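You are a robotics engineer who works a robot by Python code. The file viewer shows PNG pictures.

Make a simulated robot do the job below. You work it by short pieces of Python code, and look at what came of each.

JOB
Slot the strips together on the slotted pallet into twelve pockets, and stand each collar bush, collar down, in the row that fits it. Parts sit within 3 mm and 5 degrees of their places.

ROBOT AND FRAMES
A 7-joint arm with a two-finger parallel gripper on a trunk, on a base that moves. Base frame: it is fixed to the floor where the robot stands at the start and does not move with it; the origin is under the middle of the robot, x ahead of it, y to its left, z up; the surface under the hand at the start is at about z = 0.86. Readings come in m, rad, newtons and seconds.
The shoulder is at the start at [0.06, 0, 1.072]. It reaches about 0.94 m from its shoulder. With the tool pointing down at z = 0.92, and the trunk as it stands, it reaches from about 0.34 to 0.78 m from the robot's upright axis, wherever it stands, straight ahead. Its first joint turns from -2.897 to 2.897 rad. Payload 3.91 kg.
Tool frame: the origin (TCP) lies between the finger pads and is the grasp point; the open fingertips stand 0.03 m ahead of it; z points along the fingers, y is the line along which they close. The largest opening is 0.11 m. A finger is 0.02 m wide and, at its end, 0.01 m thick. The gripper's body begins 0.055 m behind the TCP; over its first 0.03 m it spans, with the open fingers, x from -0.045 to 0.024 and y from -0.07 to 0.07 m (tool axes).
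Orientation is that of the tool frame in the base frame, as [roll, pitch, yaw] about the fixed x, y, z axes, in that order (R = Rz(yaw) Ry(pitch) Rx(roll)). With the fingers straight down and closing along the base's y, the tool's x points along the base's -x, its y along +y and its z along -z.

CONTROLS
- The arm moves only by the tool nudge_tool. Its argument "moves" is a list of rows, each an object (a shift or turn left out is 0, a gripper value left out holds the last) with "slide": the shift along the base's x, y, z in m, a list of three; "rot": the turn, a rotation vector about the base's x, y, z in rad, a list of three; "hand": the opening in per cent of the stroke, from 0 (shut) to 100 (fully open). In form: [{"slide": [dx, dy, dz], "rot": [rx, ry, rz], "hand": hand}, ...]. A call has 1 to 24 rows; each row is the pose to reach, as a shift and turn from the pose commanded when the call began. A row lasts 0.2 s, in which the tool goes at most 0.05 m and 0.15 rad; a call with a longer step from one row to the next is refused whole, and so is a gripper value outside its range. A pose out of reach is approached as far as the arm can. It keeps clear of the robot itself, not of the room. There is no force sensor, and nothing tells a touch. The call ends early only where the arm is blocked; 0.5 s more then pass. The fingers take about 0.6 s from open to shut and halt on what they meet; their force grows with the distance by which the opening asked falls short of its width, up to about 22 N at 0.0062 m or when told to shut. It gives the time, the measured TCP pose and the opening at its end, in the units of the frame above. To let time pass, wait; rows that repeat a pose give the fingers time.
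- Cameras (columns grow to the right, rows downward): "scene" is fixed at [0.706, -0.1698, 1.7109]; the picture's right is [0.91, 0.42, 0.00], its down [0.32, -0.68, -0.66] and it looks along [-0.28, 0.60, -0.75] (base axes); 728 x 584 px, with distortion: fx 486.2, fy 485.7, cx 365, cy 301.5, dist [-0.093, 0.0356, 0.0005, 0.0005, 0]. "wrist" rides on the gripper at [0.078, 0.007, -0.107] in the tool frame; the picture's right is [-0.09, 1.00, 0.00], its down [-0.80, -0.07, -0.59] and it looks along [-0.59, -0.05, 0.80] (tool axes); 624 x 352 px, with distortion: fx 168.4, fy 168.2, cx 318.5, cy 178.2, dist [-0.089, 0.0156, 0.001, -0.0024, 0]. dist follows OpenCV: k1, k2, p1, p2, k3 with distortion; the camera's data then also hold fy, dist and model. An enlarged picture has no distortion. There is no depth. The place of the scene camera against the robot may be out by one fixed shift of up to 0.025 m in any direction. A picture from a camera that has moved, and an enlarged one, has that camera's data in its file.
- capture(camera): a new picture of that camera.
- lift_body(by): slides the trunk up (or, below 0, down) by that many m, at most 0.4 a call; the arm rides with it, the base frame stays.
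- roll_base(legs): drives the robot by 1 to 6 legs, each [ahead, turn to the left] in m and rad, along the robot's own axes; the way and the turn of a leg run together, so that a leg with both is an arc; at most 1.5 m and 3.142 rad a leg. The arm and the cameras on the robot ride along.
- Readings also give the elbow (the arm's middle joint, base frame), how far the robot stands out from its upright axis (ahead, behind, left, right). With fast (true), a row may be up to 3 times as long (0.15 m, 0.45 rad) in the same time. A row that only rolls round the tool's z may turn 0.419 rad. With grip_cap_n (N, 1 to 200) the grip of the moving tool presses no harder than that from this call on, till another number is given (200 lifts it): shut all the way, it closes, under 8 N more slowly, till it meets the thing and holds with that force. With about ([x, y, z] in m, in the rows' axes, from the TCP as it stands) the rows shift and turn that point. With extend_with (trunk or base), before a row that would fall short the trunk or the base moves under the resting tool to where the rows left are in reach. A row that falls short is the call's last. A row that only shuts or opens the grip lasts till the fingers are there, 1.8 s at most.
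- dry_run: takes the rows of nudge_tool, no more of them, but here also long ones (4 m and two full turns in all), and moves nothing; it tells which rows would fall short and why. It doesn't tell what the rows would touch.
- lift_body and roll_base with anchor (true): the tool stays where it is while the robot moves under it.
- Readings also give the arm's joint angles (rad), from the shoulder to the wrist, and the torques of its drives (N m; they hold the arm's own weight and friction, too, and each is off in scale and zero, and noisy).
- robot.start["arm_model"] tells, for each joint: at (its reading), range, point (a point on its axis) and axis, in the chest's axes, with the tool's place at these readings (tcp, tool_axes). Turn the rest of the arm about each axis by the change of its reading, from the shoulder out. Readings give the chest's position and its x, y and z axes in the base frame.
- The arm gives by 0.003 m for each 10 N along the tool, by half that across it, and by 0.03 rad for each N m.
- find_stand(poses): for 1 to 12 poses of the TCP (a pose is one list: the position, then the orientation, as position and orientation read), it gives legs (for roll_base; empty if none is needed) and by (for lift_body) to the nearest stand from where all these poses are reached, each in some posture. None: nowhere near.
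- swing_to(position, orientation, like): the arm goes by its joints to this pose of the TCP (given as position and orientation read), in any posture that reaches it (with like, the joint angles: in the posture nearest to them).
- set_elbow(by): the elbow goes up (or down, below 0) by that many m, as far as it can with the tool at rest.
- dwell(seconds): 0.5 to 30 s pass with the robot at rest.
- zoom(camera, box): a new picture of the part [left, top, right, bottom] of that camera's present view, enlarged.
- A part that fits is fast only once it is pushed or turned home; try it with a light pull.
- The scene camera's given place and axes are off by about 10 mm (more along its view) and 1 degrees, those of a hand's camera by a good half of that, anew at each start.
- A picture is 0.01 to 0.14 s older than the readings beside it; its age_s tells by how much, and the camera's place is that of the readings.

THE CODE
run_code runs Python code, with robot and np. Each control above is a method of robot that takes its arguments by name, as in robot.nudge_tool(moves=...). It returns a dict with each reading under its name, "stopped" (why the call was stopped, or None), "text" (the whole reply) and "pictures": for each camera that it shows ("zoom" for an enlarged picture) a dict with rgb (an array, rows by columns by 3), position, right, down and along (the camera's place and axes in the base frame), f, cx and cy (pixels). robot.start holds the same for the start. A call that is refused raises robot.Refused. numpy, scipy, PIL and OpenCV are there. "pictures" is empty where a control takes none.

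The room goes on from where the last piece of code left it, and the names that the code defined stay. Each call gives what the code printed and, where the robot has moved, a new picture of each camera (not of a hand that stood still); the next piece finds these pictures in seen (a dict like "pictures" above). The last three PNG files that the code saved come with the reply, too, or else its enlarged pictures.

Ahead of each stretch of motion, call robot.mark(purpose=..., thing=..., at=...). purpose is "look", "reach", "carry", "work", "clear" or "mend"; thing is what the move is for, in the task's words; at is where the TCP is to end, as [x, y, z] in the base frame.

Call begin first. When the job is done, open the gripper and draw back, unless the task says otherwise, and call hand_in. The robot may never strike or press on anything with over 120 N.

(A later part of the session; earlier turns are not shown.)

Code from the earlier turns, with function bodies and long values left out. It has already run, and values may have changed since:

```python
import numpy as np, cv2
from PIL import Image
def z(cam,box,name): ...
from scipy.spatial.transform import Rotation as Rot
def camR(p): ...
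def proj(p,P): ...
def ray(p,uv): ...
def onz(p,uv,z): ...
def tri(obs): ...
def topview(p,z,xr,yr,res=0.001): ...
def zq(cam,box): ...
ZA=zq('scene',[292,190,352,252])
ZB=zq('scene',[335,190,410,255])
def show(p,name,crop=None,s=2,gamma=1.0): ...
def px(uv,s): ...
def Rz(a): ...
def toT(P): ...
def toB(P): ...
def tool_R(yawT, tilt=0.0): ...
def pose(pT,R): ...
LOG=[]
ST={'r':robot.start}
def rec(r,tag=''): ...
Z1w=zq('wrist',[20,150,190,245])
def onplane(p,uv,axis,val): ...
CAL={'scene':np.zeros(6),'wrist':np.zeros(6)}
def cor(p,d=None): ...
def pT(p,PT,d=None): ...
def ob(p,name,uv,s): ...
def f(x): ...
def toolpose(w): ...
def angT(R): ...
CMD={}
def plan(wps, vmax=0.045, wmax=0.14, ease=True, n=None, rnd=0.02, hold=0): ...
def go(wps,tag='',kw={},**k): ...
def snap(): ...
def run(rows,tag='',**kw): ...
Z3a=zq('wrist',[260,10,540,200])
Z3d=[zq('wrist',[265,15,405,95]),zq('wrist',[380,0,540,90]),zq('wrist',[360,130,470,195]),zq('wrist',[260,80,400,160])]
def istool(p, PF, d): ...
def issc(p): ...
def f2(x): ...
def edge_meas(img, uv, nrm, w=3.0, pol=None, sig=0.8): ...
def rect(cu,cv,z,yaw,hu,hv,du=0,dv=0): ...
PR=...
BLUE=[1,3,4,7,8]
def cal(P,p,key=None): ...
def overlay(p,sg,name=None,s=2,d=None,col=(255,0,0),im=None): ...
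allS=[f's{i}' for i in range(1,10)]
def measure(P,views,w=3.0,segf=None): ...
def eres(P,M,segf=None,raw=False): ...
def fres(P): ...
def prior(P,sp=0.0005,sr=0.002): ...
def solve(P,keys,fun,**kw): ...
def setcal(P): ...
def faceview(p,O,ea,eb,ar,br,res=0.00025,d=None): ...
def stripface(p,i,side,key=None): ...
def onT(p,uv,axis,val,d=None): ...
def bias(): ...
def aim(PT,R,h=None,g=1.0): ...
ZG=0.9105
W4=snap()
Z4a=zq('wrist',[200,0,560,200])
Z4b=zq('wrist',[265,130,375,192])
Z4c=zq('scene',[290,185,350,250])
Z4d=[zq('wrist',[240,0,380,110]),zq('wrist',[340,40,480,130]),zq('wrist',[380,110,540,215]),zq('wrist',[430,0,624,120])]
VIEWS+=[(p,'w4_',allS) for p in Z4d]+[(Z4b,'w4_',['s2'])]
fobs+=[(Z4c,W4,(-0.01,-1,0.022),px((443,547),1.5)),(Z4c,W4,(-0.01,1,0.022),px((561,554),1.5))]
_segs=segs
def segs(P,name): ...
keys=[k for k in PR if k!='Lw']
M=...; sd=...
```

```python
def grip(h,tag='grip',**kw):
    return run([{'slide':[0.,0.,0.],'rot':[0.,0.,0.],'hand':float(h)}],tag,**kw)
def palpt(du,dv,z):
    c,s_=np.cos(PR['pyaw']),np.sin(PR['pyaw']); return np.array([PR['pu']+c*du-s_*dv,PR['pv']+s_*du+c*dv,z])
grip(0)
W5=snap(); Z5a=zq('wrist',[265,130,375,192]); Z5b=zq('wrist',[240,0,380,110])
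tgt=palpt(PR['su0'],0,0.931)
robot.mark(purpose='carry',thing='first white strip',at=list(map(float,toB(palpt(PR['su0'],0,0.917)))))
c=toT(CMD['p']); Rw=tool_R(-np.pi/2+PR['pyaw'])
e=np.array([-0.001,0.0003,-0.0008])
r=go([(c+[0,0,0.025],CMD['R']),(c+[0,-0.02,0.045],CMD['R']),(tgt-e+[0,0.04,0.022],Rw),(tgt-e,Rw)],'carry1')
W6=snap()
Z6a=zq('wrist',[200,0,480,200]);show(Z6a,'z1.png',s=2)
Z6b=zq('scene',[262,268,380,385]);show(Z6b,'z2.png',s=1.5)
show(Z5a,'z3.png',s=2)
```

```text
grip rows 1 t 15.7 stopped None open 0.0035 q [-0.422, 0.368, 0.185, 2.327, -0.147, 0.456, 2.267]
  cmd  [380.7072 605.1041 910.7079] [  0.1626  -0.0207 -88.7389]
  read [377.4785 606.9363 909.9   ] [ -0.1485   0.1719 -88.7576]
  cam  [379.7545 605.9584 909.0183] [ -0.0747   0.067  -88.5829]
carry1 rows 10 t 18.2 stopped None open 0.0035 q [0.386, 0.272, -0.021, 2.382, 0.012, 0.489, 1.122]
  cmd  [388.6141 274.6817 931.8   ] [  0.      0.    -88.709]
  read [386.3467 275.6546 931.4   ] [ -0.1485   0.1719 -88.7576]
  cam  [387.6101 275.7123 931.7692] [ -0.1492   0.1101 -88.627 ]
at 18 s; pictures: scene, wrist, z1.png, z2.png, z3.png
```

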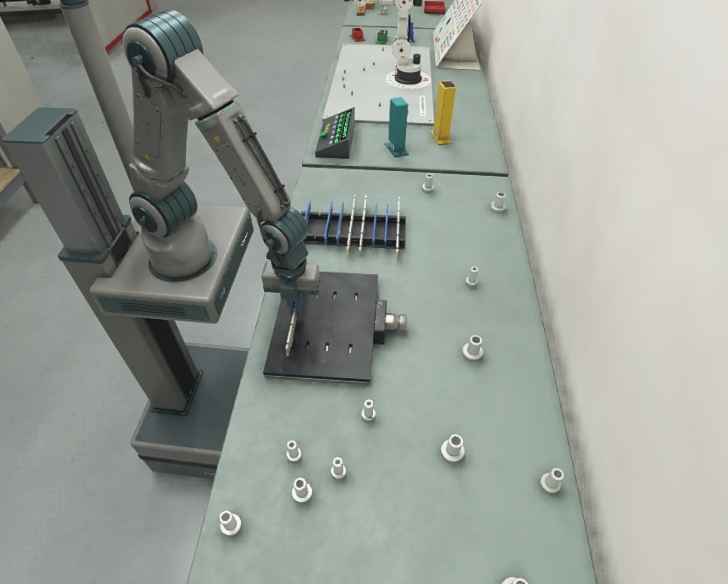

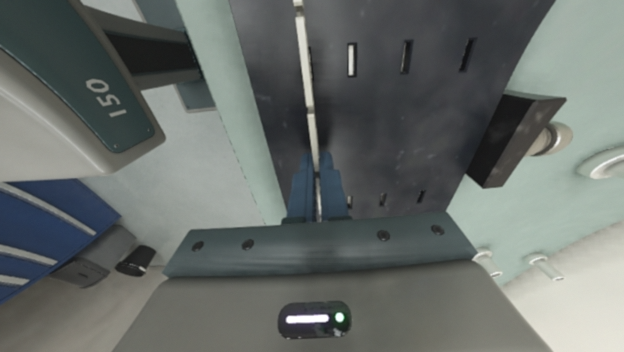

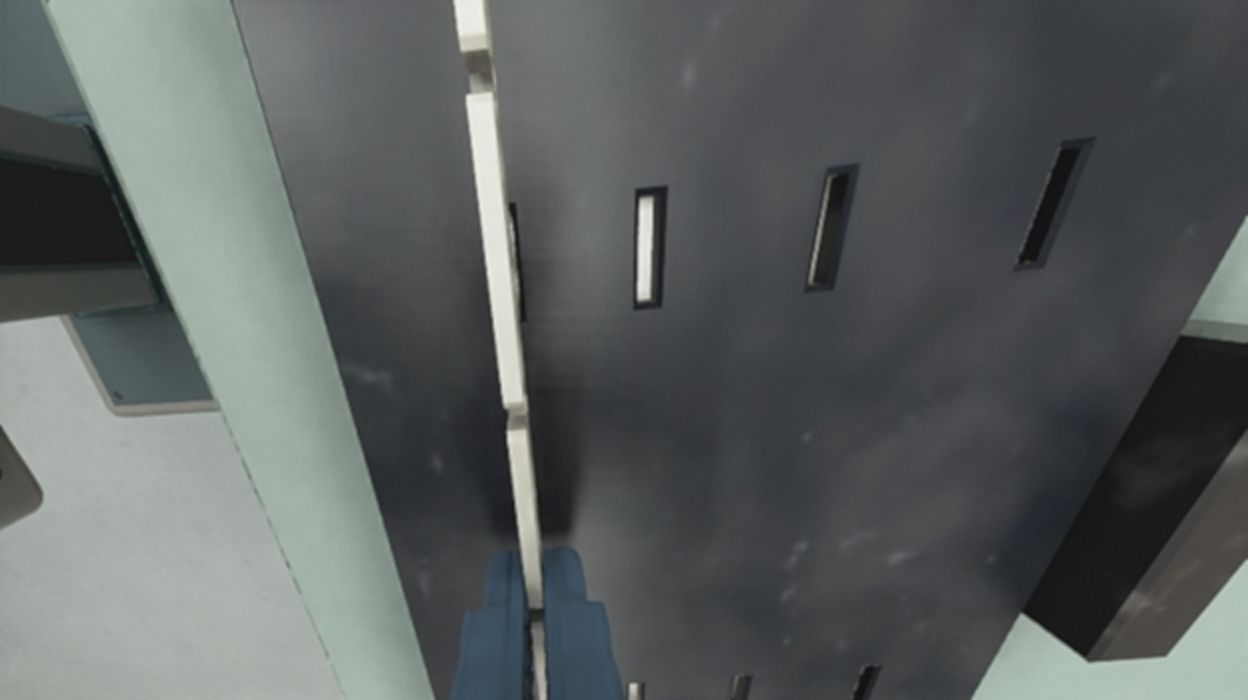

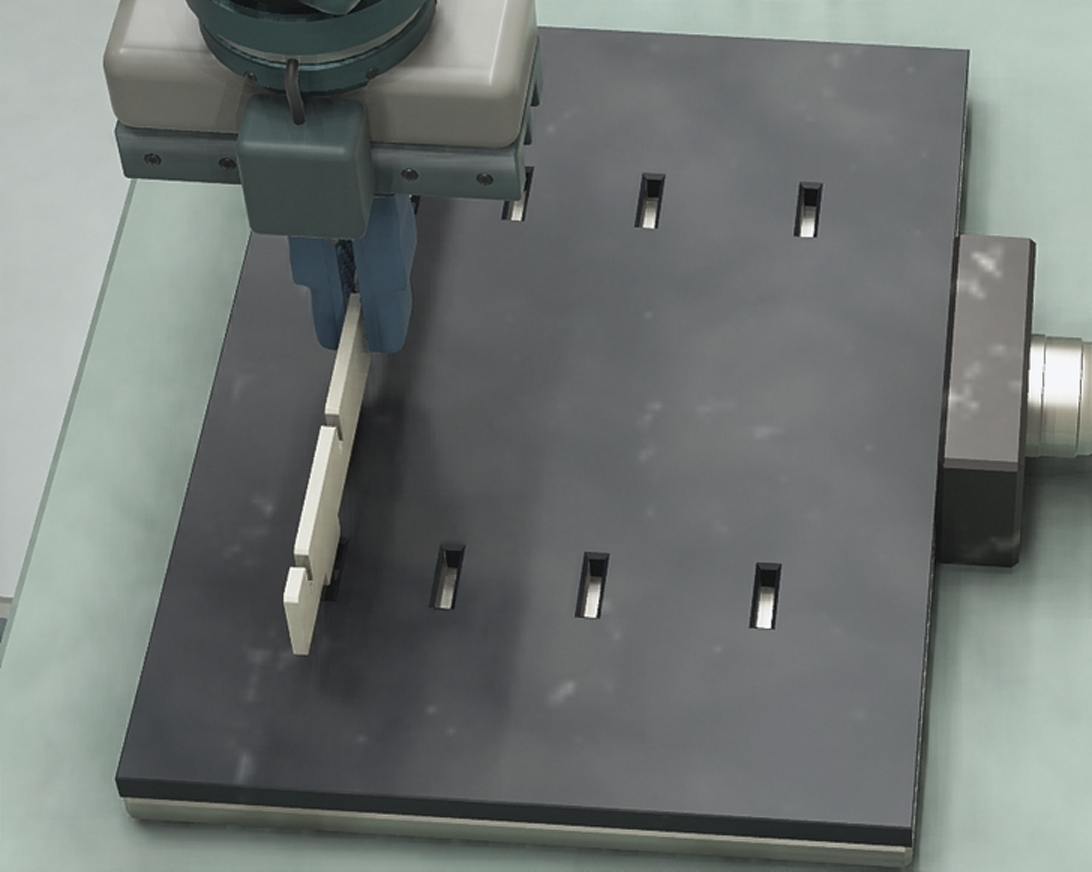

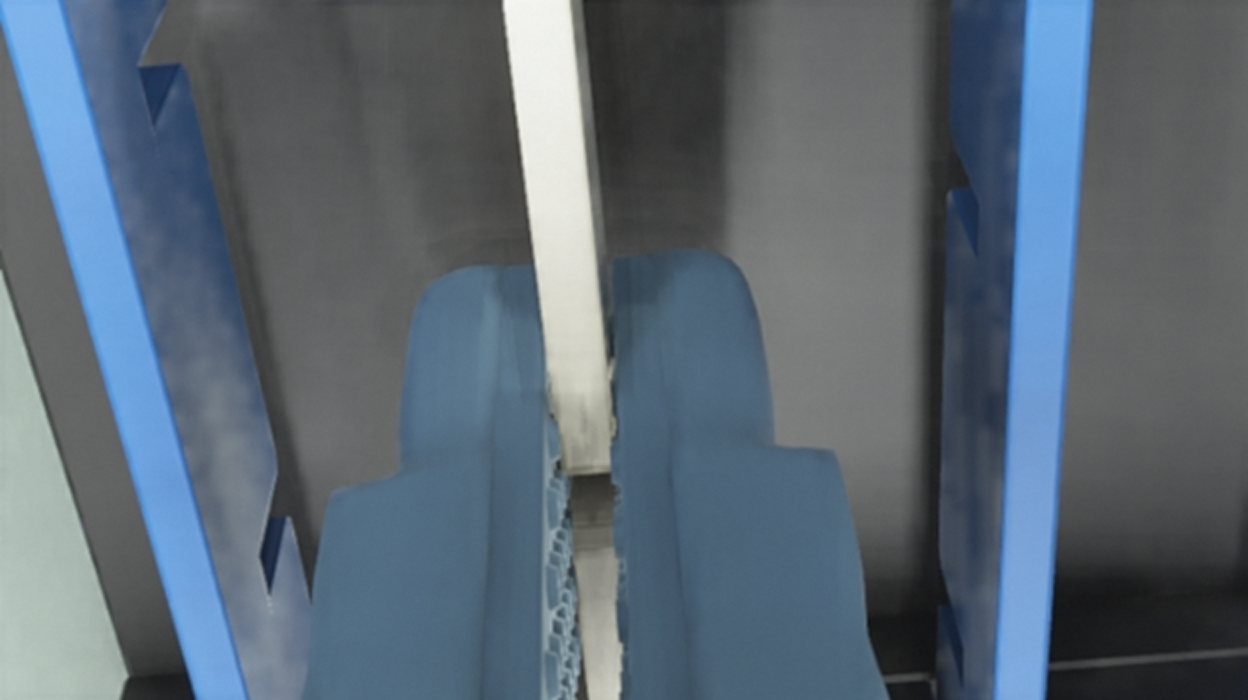

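```python
Z6c=zq('wrist',[270,0,380,62]);show(Z6c,'z1.png',s=2)
Z6d=zq('wrist',[270,60,380,125]);show(Z6d,'z2.png',s=2)
Z6e=zq('scene',[270,300,325,362]);show(Z6e,'z3.png',s=2)
Z6f=zq('wrist',[335,25,490,90]);Z6g=zq('wrist',[335,165,440,215])
```

```text
at 18 s; pictures: z1.png, z2.png, z3.png
```

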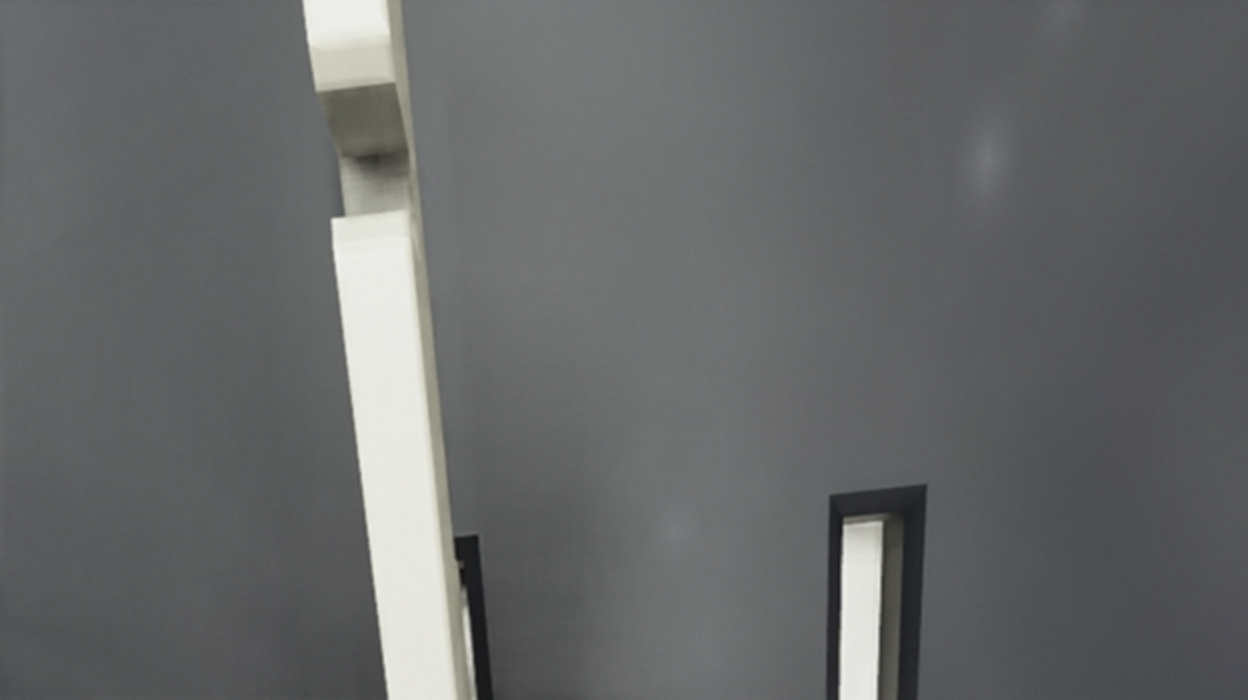

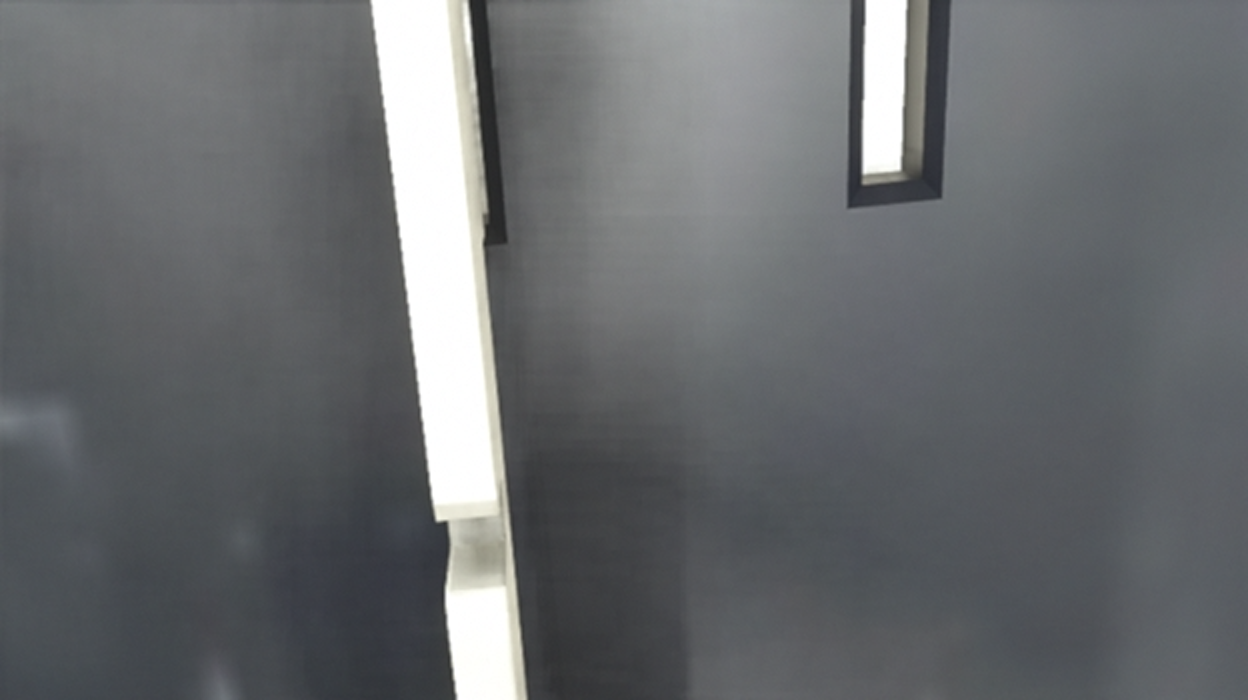

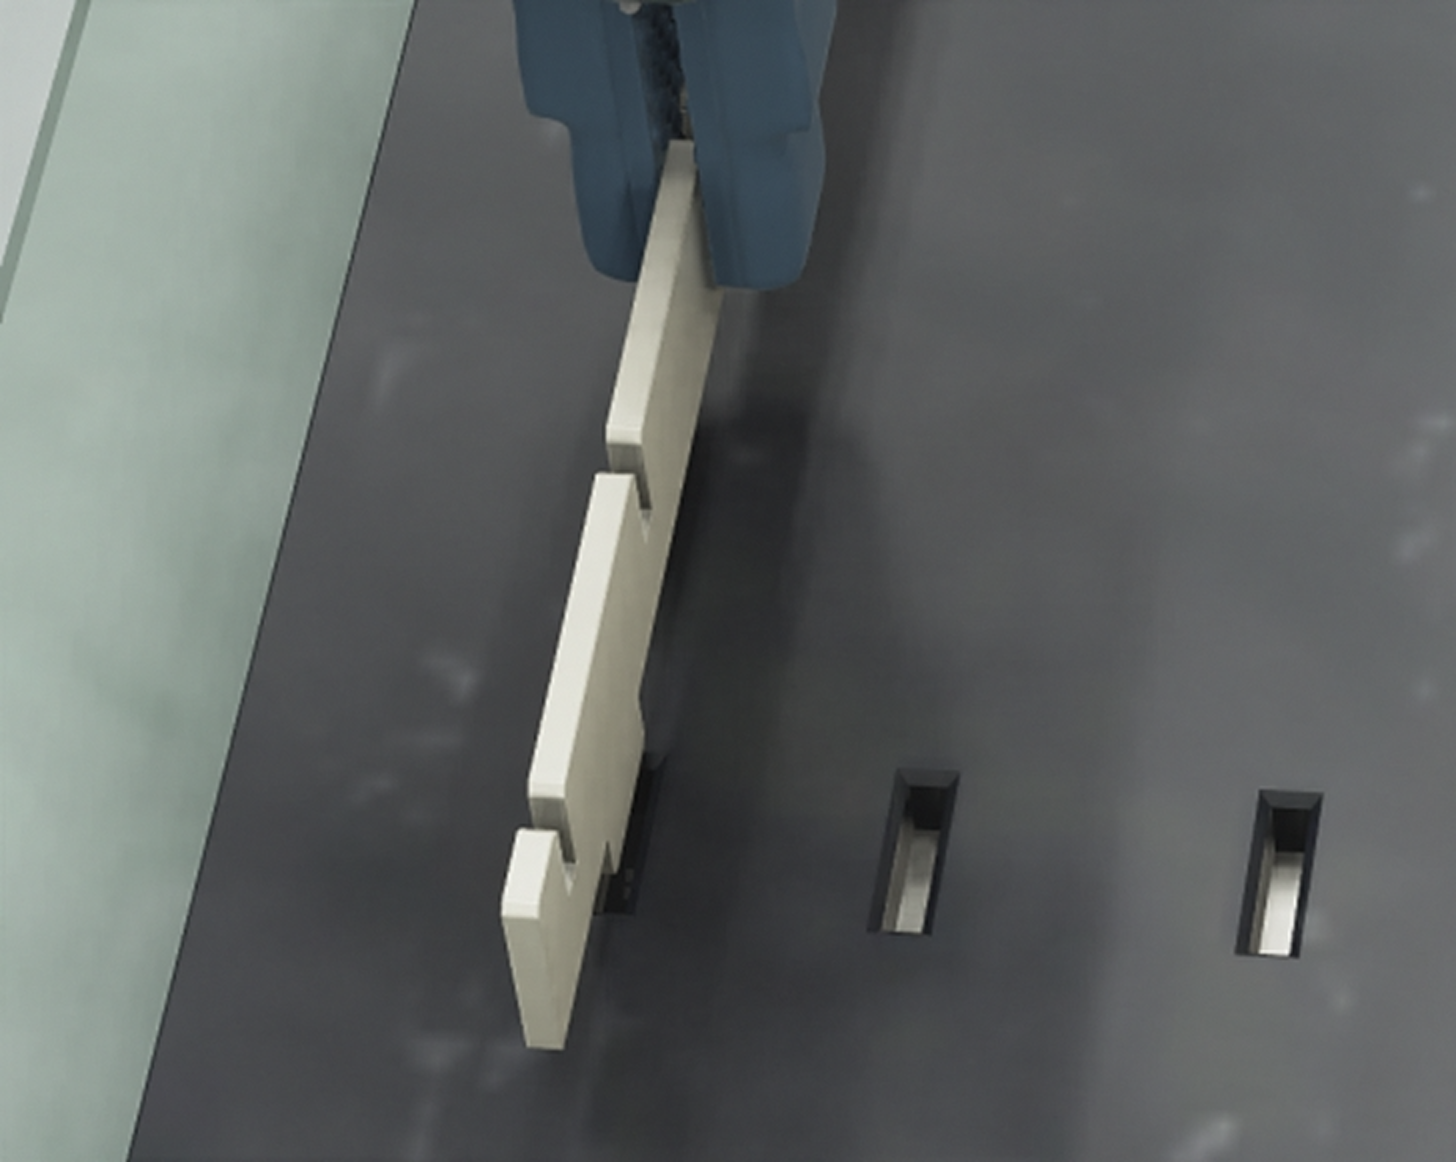

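```python
def Hpose(P,pre='h'):
    return np.array([P[pre+'u'],P[pre+'v'],P[pre+'z']]),Rot.from_euler('xyz',[P[pre+'rx'],P[pre+'ry'],P[pre+'rz']]).as_matrix()
def Hseg(P,L,pre='h'):
    o,R=Hpose(P,pre); L=np.array(L,float)*1e-3; return list(L@R.T+o)
def white_edges(sg,P,side=1):
    # local mm (n,a,z); sg=+1: the half toward the wrist camera, -1: toward the scene camera
    t=2+P.get('eb',0)*1e3; c=P.get('ch',0.0015)*1e3; hw=2.2; L=[]
    for a0,a1 in ((14,45),(55,95),(105,111)):
        L+=[((-side*t,sg*a0,0),(-side*t,sg*a1,0)),((side*2,sg*a0,0),(side*2,sg*a1,0))]
    L+=[((side*t,sg*16,-25),(side*t,sg*60,-25)),((side*t,sg*90,-25),(side*t,sg*112,-25))]
    if sg<0: L+=[((side*t,sg*68,-33),(side*t,sg*82,-33)),((-2,-114,-25),(2,-114,-25)),((-t,-114,-3),(-t,-114,-24))]
    for a in ((102.2,97.8,52.2) if sg>0 else (-47.8,-52.2,-97.8,-102.2)): L.append(((-1.6,a,-c),(1.6,a,-c)))
    return L
def slotsegs(P,which):
    return sum([rect(P['pu'],P['pv'],P['pz'],P['pyaw'],P['shu'],P['shv'],P[f'su{i}'],sg*P['sv']) for i,sg in which],[])
def segs2(P,name):
    if name=='HW+': return Hseg(P,white_edges(1,P))
    if name=='HW-': return Hseg(P,white_edges(-1,P))
    if name.startswith('PS'): return slotsegs(P,[(int(c),sg) for c in name[2:] for sg in (-1,1)])
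    return segs(P,name)
Q=dict(PR); Q.update(hu=0.3876,hv=0.275,hz=0.921,hrx=0,hry=0,hrz=0.0225,eb=0.0,ch=0.0015)
for i in range(6): Q[f'w6_{i}']=0.0
V6p=[(Z6a,'w6_',['pal']),(Z6c,'w6_',['PS1']),(Z6d,'w6_',['PS1']),(Z6f,'w6_',['PS123']),(Z6g,'w6_',['PS23'])]
k6=[f'w6_{i}' for i in range(6)]
for w in (8,5,3,2):
    M=measure(Q,V6p,w,segs2); sd=solve(Q,k6,lambda X:np.concatenate(eres(X,M,segs2)+[prior(X,0.001,0.003)]))
print(' '.join(f'{k}={Q[k]*1000:.2f}({sd[k]:.2f})' for k in k6))
for m,e in zip(M,eres(Q,M,segs2,raw=True)): print(m[1],m[2],len(e),'%.2f'%np.median(np.abs(e)),end=' | ')
overlay(Z6a,segs2(Q,'pal')+segs2(Q,'PS0123')+segs2(Q,'HW+'),'z1.png',2,d=cal(Q,Z6a,'w6_'))
overlay(Z6c,segs2(Q,'pal')+segs2(Q,'PS0123')+segs2(Q,'HW+'),'z2.png',2,d=cal(Q,Z6a,'w6_'))
overlay(Z6e,segs2(Q,'pal')+segs2(Q,'PS0123')+segs2(Q,'HW-'),'z3.png',2)
```

```text
w6_0=0.21(0.11) w6_1=0.22(0.10) w6_2=0.78(0.08) w6_3=0.05(0.38) w6_4=0.54(0.62) w6_5=1.09(0.52)
w6_ pal 16 0.54 | w6_ PS1 19 0.10 | w6_ PS1 17 0.25 | w6_ PS123 87 0.19 | w6_ PS23 33 0.50 |
at 18 s; pictures: z1.png, z2.png, z3.png
```

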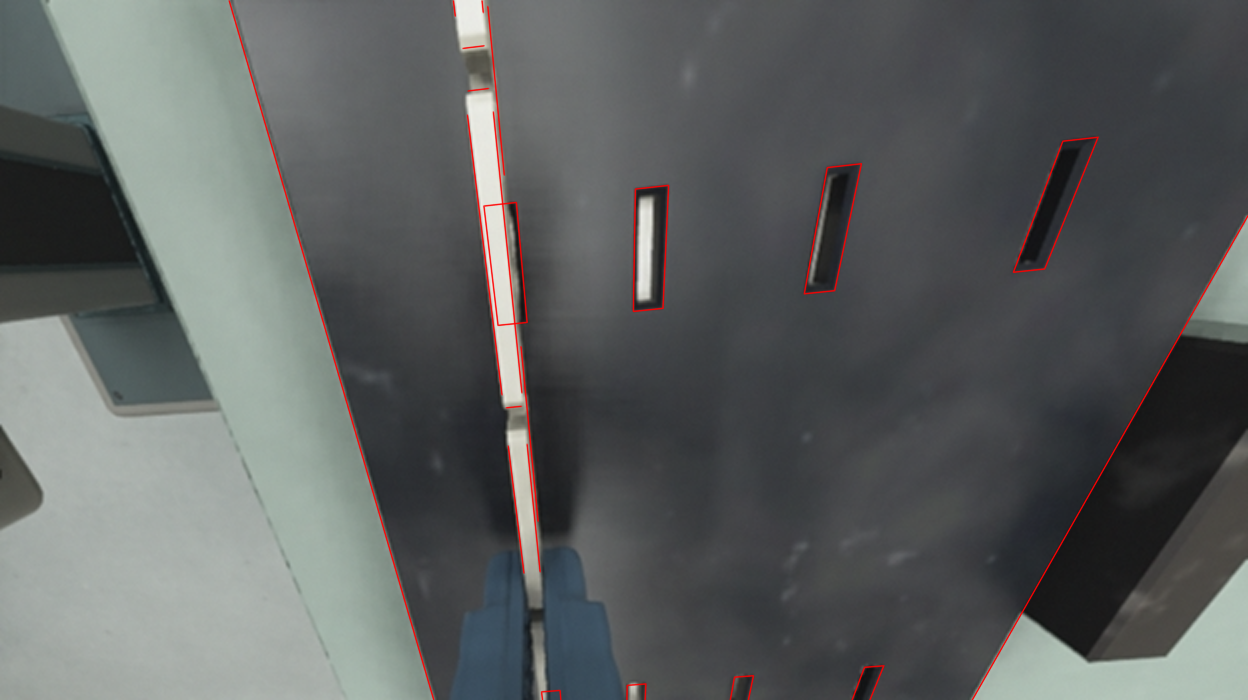

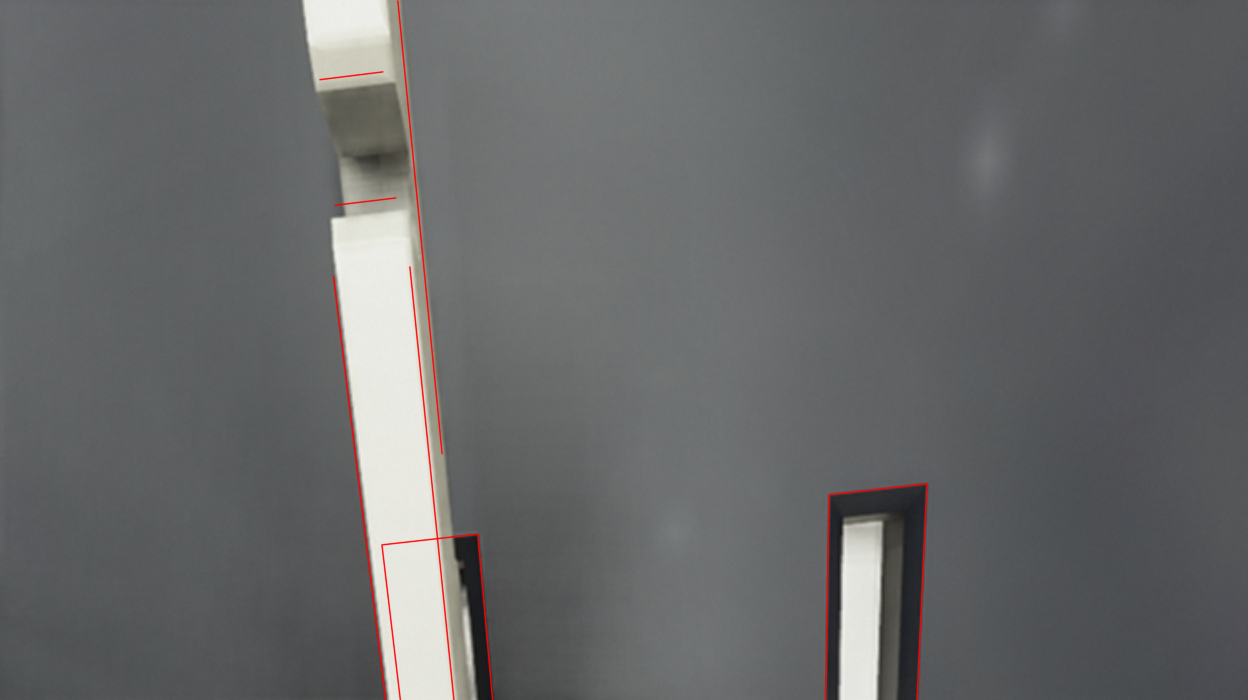

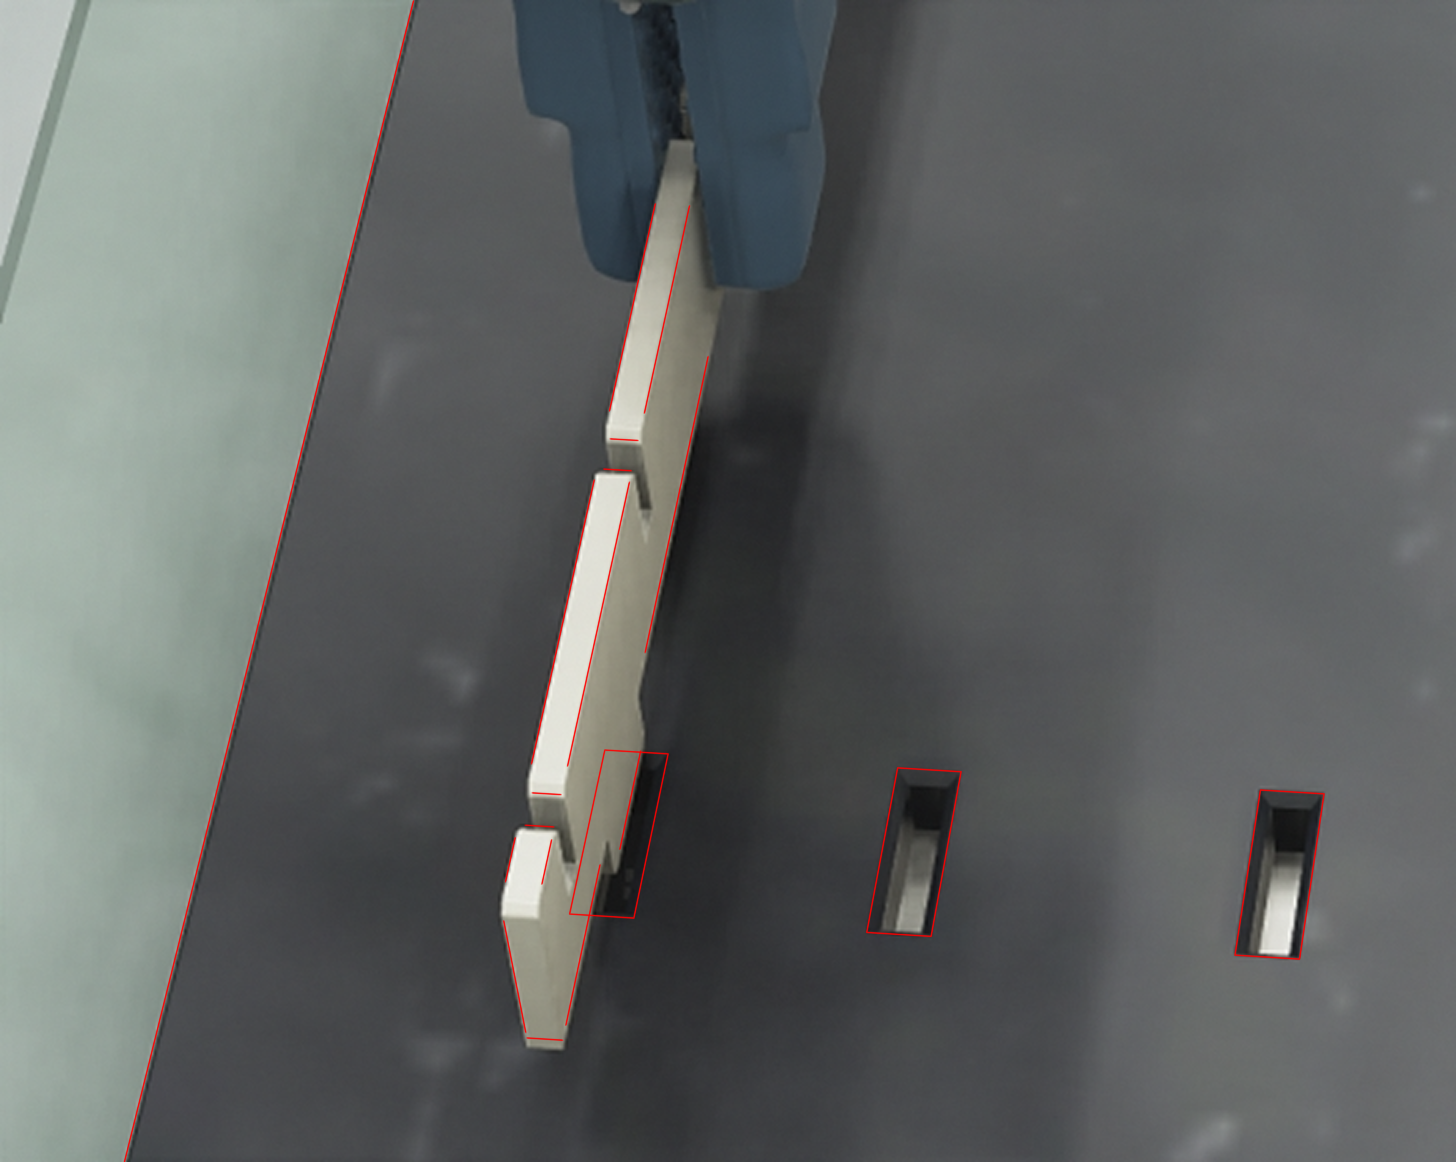

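```python
def white_edges(sg,P,side=1):
    t=2+P.get('eb',0)*1e3; c=P.get('ch',0.0015)*1e3; H=P.get('H',0.026)*1e3; L=[]
    for a0,a1 in ((14,45),(55,95),(105,111)):
        L+=[((-side*t,sg*a0,0),(-side*t,sg*a1,0)),((side*2,sg*a0,0),(side*2,sg*a1,0))]
    L+=[((side*t,sg*16,-H),(side*t,sg*60,-H)),((side*t,sg*90,-H),(side*t,sg*112,-H))]
    if sg<0: L+=[((side*t,sg*68,-H-8),(side*t,sg*82,-H-8)),((-2,-114,-H),(2,-114,-H)),((-t,-114,-3),(-t,-114,-24)),((-1.6,-114,-c),(1.6,-114,-c))]
    for a in ((102.2,97.8,52.2) if sg>0 else (-47.8,-52.2,-97.8,-102.2)): L.append(((-1.6,a,-c),(1.6,a,-c)))
    return L
Q['H']=0.026; Q['hv']-=0.0005
V6h=[(Z6c,'w6_',['HW+']),(Z6d,'w6_',['HW+']),(Z6e,None,['HW-'])]
kh=['hu','hv','hz','hrx','hry','hrz','eb','H']
def hprior(X): return np.array([X['hrx']/0.01,X['hry']/0.004,X['eb']/0.0002])
for w in (5,3,2):
    M=measure(Q,V6h,w,segs2); sd=solve(Q,kh,lambda X:np.concatenate(eres(X,M,segs2)+[hprior(X)]))
print(' '.join(f'{k}={Q[k]*1000:.2f}({sd[k]:.2f})' for k in kh))
for m,e in zip(M,eres(Q,M,segs2,raw=True)): print(m[1],m[2],len(e),'%.2f'%np.median(np.abs(e)),end=' | ')
print('target',palpt(PR['su0'],0,PR['pz']+Q['H'])*1000,PR['pyaw'])
overlay(Z6c,segs2(Q,'PS0123')+segs2(Q,'HW+'),'z1.png',2,d=cal(Q,Z6a,'w6_'))
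overlay(Z6d,segs2(Q,'PS0123')+segs2(Q,'HW+'),'z2.png',2,d=cal(Q,Z6a,'w6_'))
overlay(Z6e,segs2(Q,'PS0123')+segs2(Q,'HW-'),'z3.png',2)
```

```text
hu=387.71(0.02) hv=274.66(0.02) hz=920.74(0.05) hrx=-0.26(0.48) hry=3.54(1.27) hrz=21.57(0.14) eb=0.03(0.02) H=26.04(0.11)
w6_ HW+ 30 0.14 | w6_ HW+ 29 0.33 | None HW- 74 0.13 | target [387.6141 274.9817 907.428 ] 0.022532714260473336
at 18 s; pictures: z1.png, z2.png, z3.png
```

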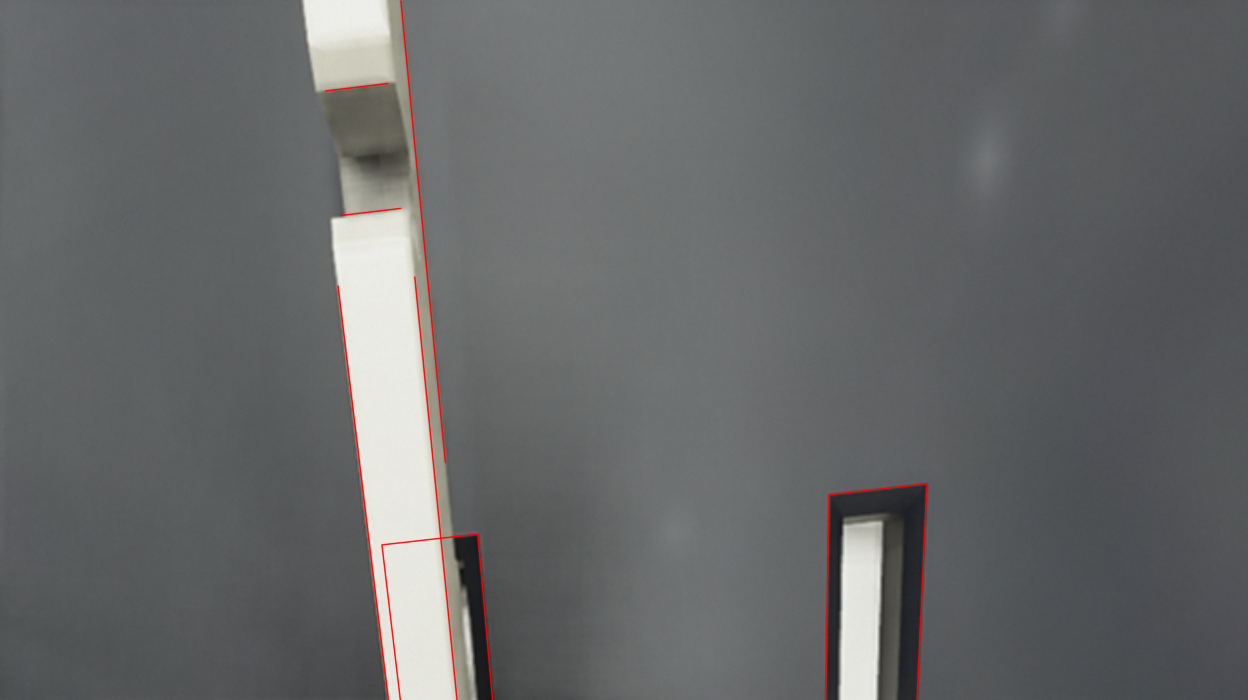

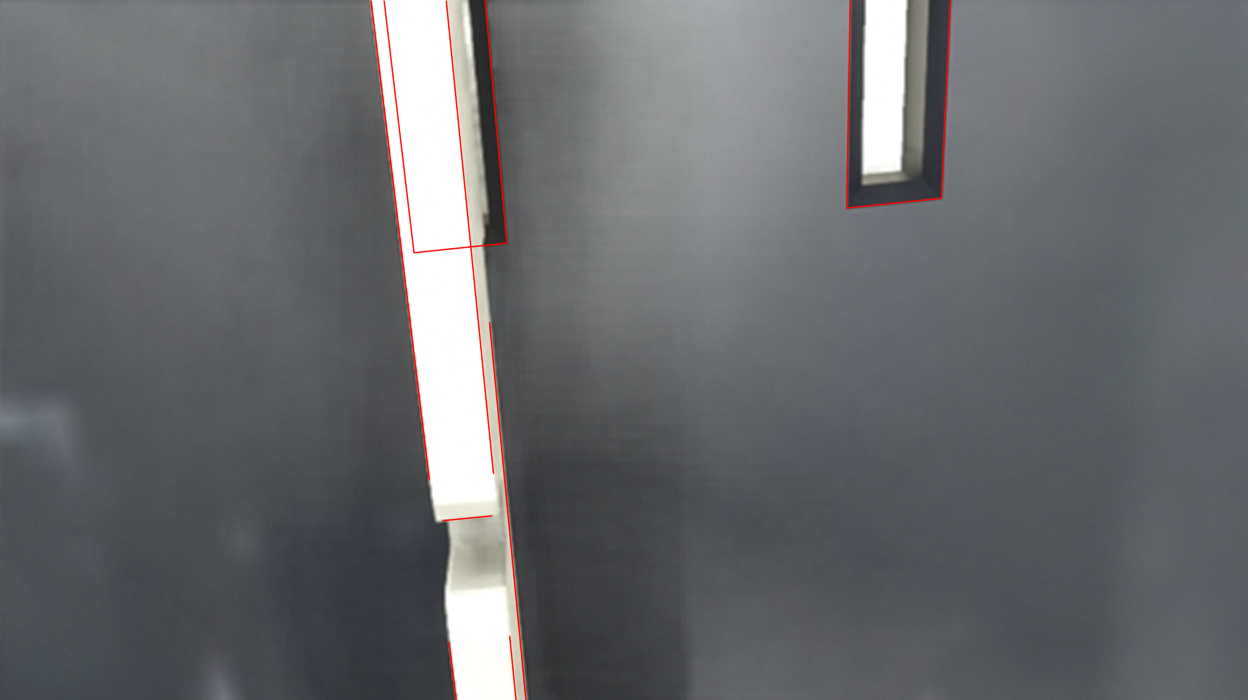

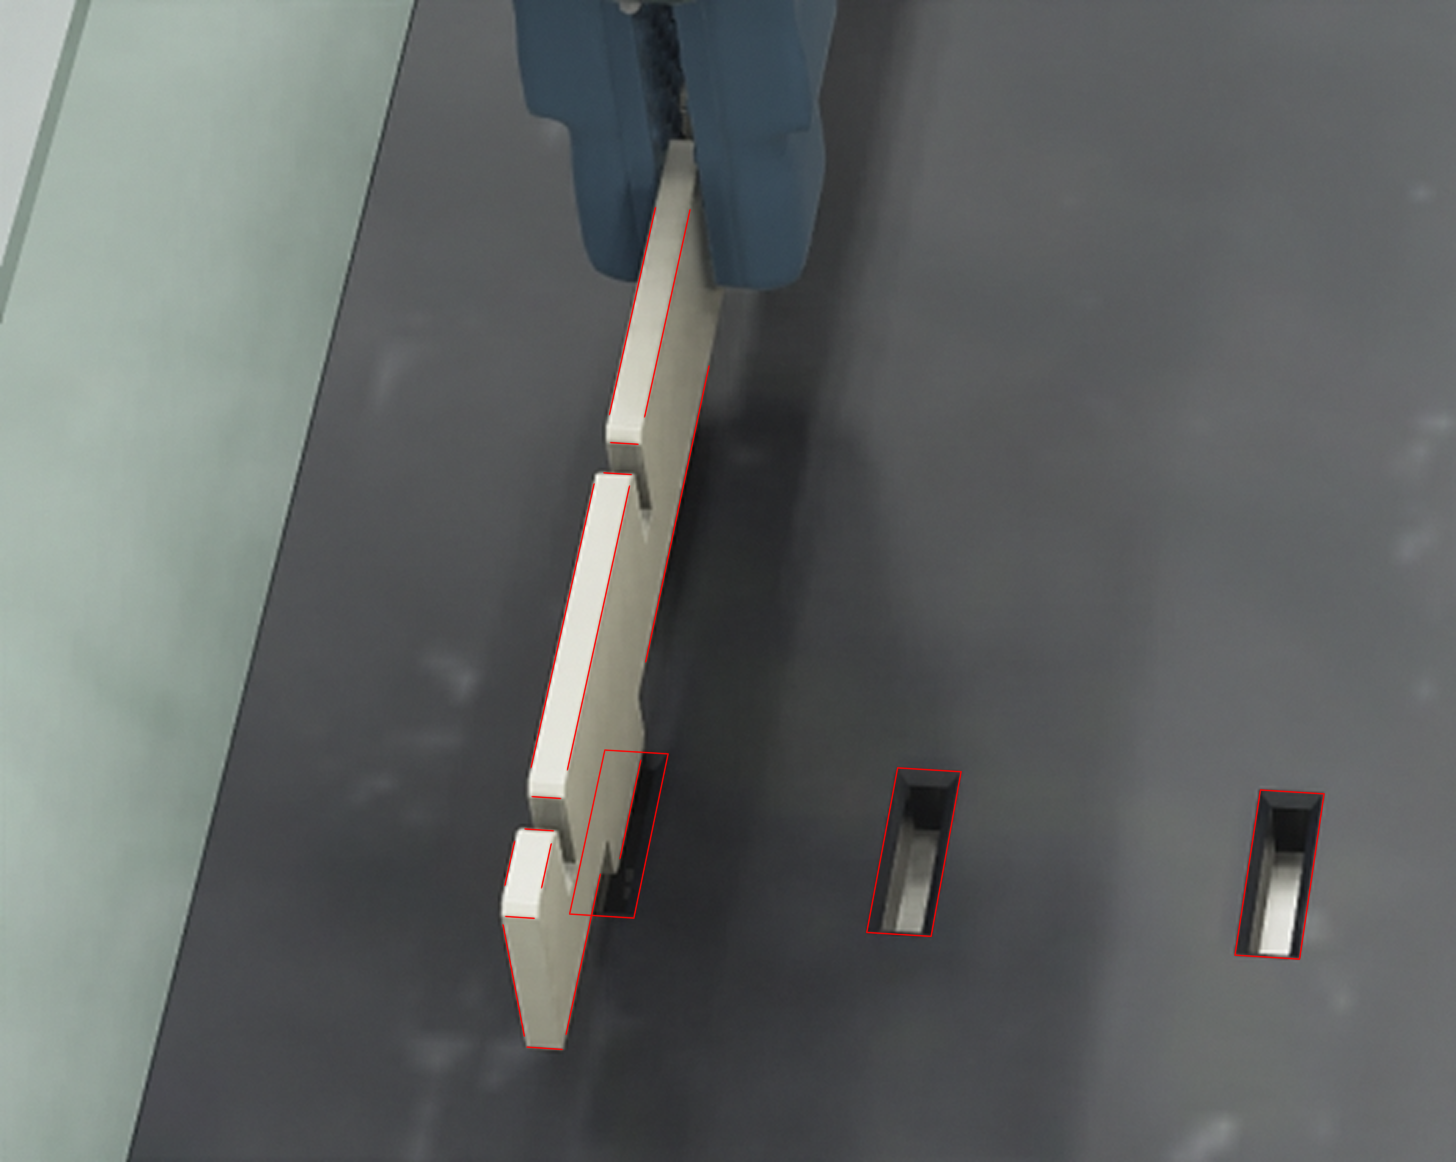

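```python
def rel(steps,tag,rv=(0,0,0),hand=None,**kw):
    h=CMD['h'] if hand is None else hand
    return run([{'slide':[float(a) for a in toB(np.array(s_)*1e-3)],'rot':[float(a) for a in toB(rv)],'hand':float(h)} for s_ in steps],tag,**kw)
PR['H']=0.026;PR['eb']=0.00003
CW_OFF=toT(CMD['p'])-np.array([Q['hu'],Q['hv'],Q['hz']]); print(CW_OFF*1000)
r=rel([(-0.05,0.3,-3),(-0.05,0.3,-6.5),(-0.05,0.3,-10.5),(-0.05,0.3,-14.3)],'ins1',rv=(0,0,0.001))
W7=snap()
Z7e=zq('scene',[270,300,325,362]);Z7c=zq('wrist',[270,0,380,62]);Z7d=zq('wrist',[270,60,380,125])
Q7=dict(Q);Q7.update(hu=0.38761,hv=0.27498,hz=0.90743,hrx=0,hry=0,hrz=PR['pyaw'])
overlay(Z7e,segs2(Q7,'HW-'),'z3.png',2)
print(r['joint torques'],LOG[-2][1]['joint torques'])
```

```text
[ 0.9064  0.0202 11.0627]
ins1 rows 4 t 19.3 stopped None open 0.0035 q [0.386, 0.309, -0.021, 2.388, 0.016, 0.447, 1.121]
  cmd  [388.5641 274.9817 917.5   ] [  0.       0.     -88.6517]
  read [387.6896 275.2462 919.1   ] [ -0.1485   0.1719 -88.7576]
  cam  [388.5073 274.8247 916.9342] [ -0.1298   0.0603 -88.7141]
[-0.7, -11.41, -0.07, -4.33, -0.11, -0.15, 0.1] [-0.16, -11.78, -0.15, -4.62, -0.08, -0.06, 0.05]
at 19 s; pictures: scene, wrist, z3.png
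```

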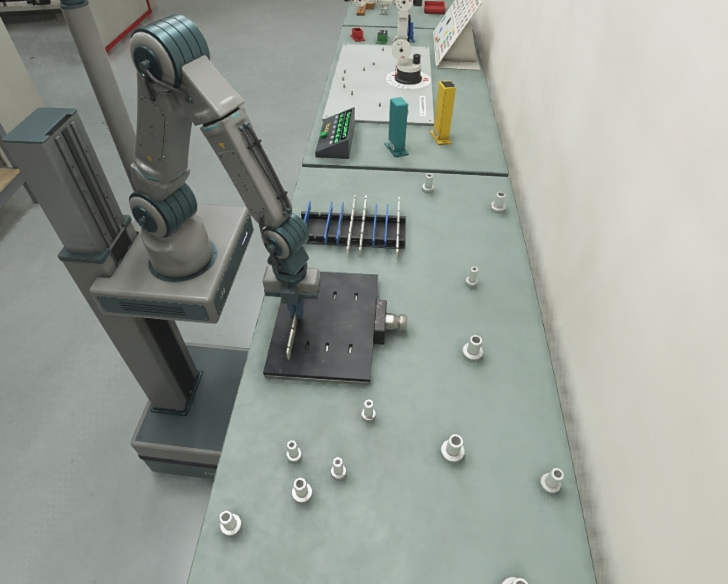

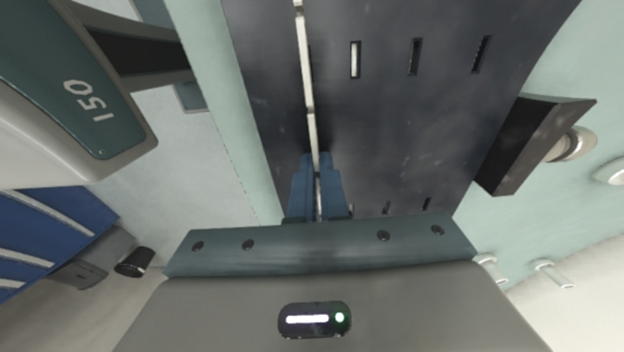

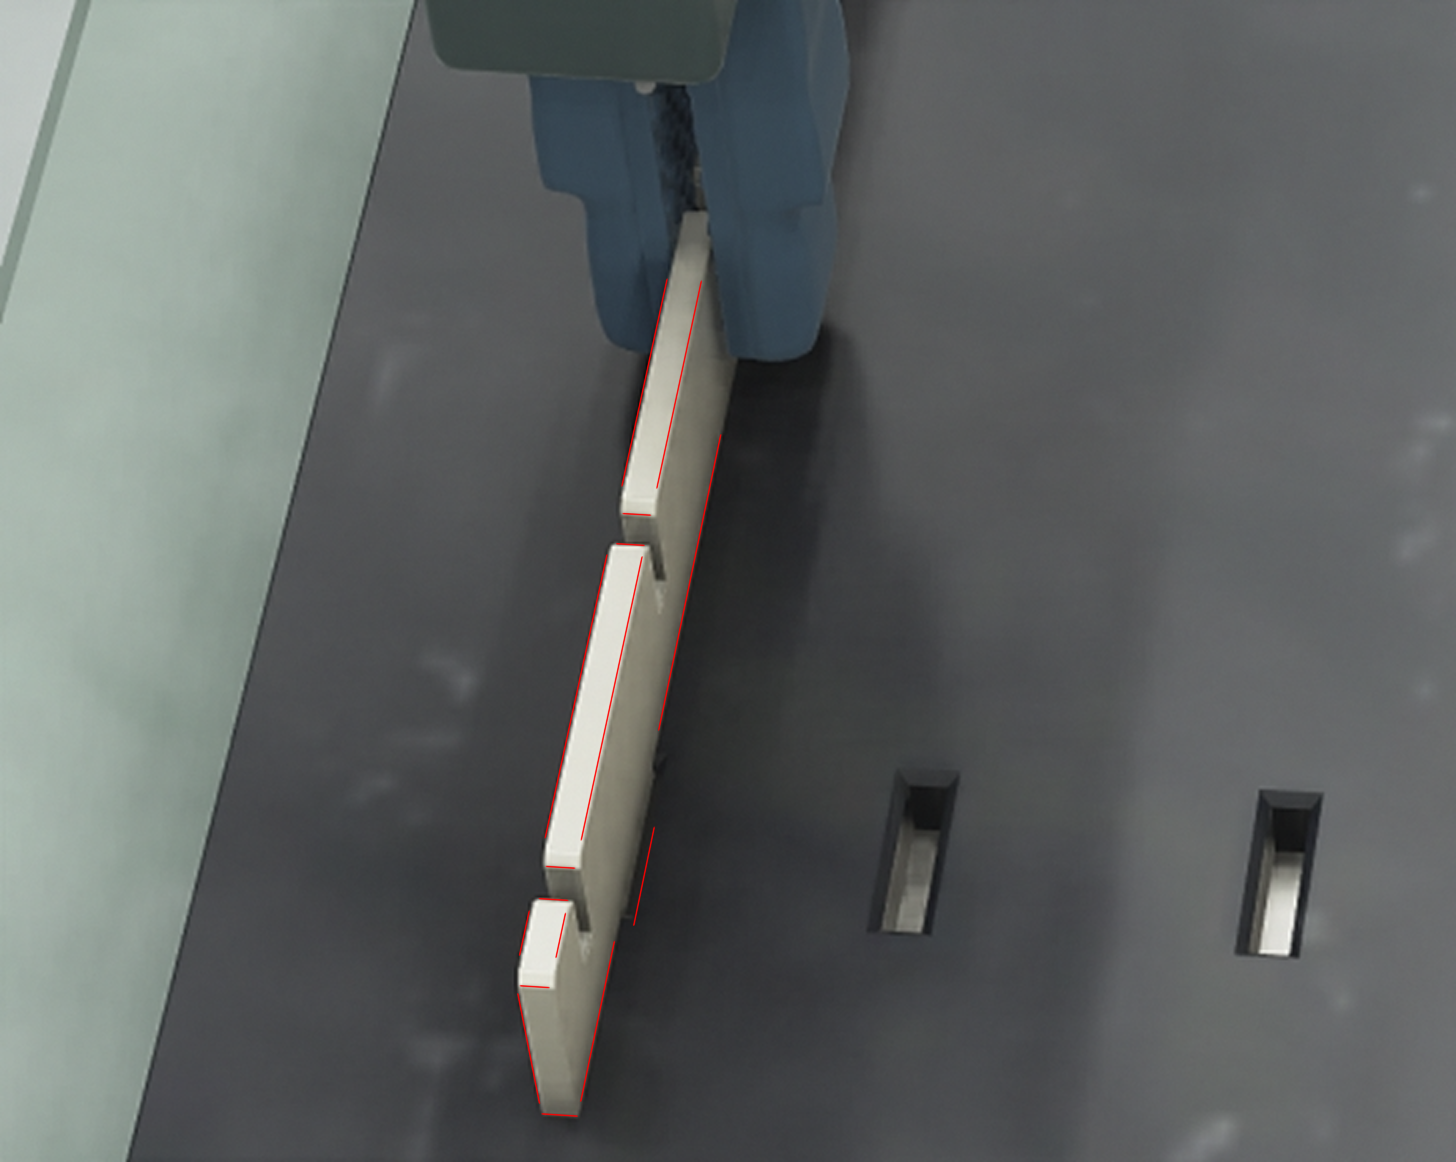

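```python
def plan(wps,vmax=0.047,wmax=0.14,rnd=0.03,start=(0.3,0.65),end=(0.14,0.35,0.65),hold=0):
    P=[CMD['p']]+[toB(np.asarray(w[0],float)) for w in wps]; Rs=[CMD['R']]+[w[1] for w in wps]; H=[CMD['h']]
    for w in wps: H.append(H[-1] if len(w)<3 or w[2] is None else w[2])
    X=[np.r_[p,Rot.from_matrix(R@CMD['R'].T).as_rotvec(),h] for p,R,h in zip(P,Rs,H)]
    pts=[X[0]]
    for i in range(1,len(X)-1):
        la=np.linalg.norm(X[i][:3]-X[i-1][:3]); lb=np.linalg.norm(X[i+1][:3]-X[i][:3])
        A=X[i]+(X[i-1]-X[i])*min(0.5,rnd/max(la,1e-6)); B=X[i]+(X[i+1]-X[i])*min(0.5,rnd/max(lb,1e-6))
        pts+=list(np.linspace(pts[-1],A,30)[1:])
        pts+=[(1-t)**2*A+2*t*(1-t)*X[i]+t*t*B for t in np.linspace(0,1,20)[1:]]
    pts+=list(np.linspace(pts[-1],X[-1],30)[1:]); pts=np.array(pts); D=np.diff(pts,axis=0)
    cost=np.r_[0,np.cumsum(np.maximum(np.maximum(np.linalg.norm(D[:,:3],axis=1)/vmax,np.linalg.norm(D[:,3:6],axis=1)/wmax),1e-7))]; C=cost[-1]
    st,en=list(start),list(end)
    while len(st)+len(en)>2 and sum(st)+sum(en)>C*1.5:
        (en if len(en)>len(st) else st).pop()
    wts=np.array(st+[1.0]*int(max(0,np.ceil(C-sum(st)-sum(en))))+en[::-1])
    rows=[]
    for s_ in np.cumsum(wts)/wts.sum()*C:
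        x=np.array([np.interp(s_,cost,pts[:,k]) for k in range(7)])
        rows.append({'slide':[float(a) for a in x[:3]-CMD['p']],'rot':[float(a) for a in x[3:6]],'hand':float(np.clip(x[6],0,100))})
    return rows+[dict(rows[-1]) for _ in range(hold)]
def prow(rows):
    for w in rows: print(toT(CMD['p']+np.array(w['slide']))*1000,np.degrees(toT(w['rot'])),round(w['hand'],1))
def mark(p,t,PT): robot.mark(purpose=p,thing=t,at=[float(a) for a in toB(np.asarray(PT,float))])
def here(): return toT(CMD['p'])
OFFP=np.array([0.00085,0,0.0118])
def rackpt(i): return np.array([PR[f'u{i}'],0.6047+(PR[f'u{i}']-0.3488)*0.0225,0.8987])
RW=CMD['R'].copy()
def reach_white(i,name):
    c=here(); g=rackpt(i)+OFFP; zt=0.958
    mark('reach',name,g)
    return go([([c[0],c[1],zt],CMD['R']),([g[0],g[1],zt],RW),(g,RW)],'reach%d'%i,rnd=0.025)
mark('clear','first white strip',here()); grip(18,'open')
r=reach_white(5,'second white strip'); W8=snap()
show(zq('wrist',[265,130,375,192]),'z1.png',s=1.5)
Z8=zq('scene',[262,268,380,385])
Q7a=overlay(Z8,Hseg(Q7,white_edges(1,Q7)+white_edges(-1,Q7)),'z2.png',1.5)
```

```text
open rows 1 t 19.8 stopped None open 0.0193 q [0.386, 0.312, -0.021, 2.389, 0.016, 0.443, 1.119]
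  cmd  [388.5641 274.9817 917.5   ] [  0.       0.     -88.6517]
  read [387.2662 274.9803 917.5   ] [ -0.1485   0.1719 -88.7576]
reach5 rows 12 t 22.7 stopped None open 0.0193 q [-0.361, 0.503, 0.134, 2.061, -0.113, 0.586, 2.114]
  cmd  [473.8625 607.4948 910.5   ] [  0.       0.     -88.6517]
  read [471.7313 608.0318 910.1   ] [ -0.1485   0.1719 -88.7576]
  cam  [472.3864 606.3349 909.8391] [ -0.1335  -0.0168 -88.7471]
at 23 s; pictures: scene, wrist, z1.png, z2.png
```

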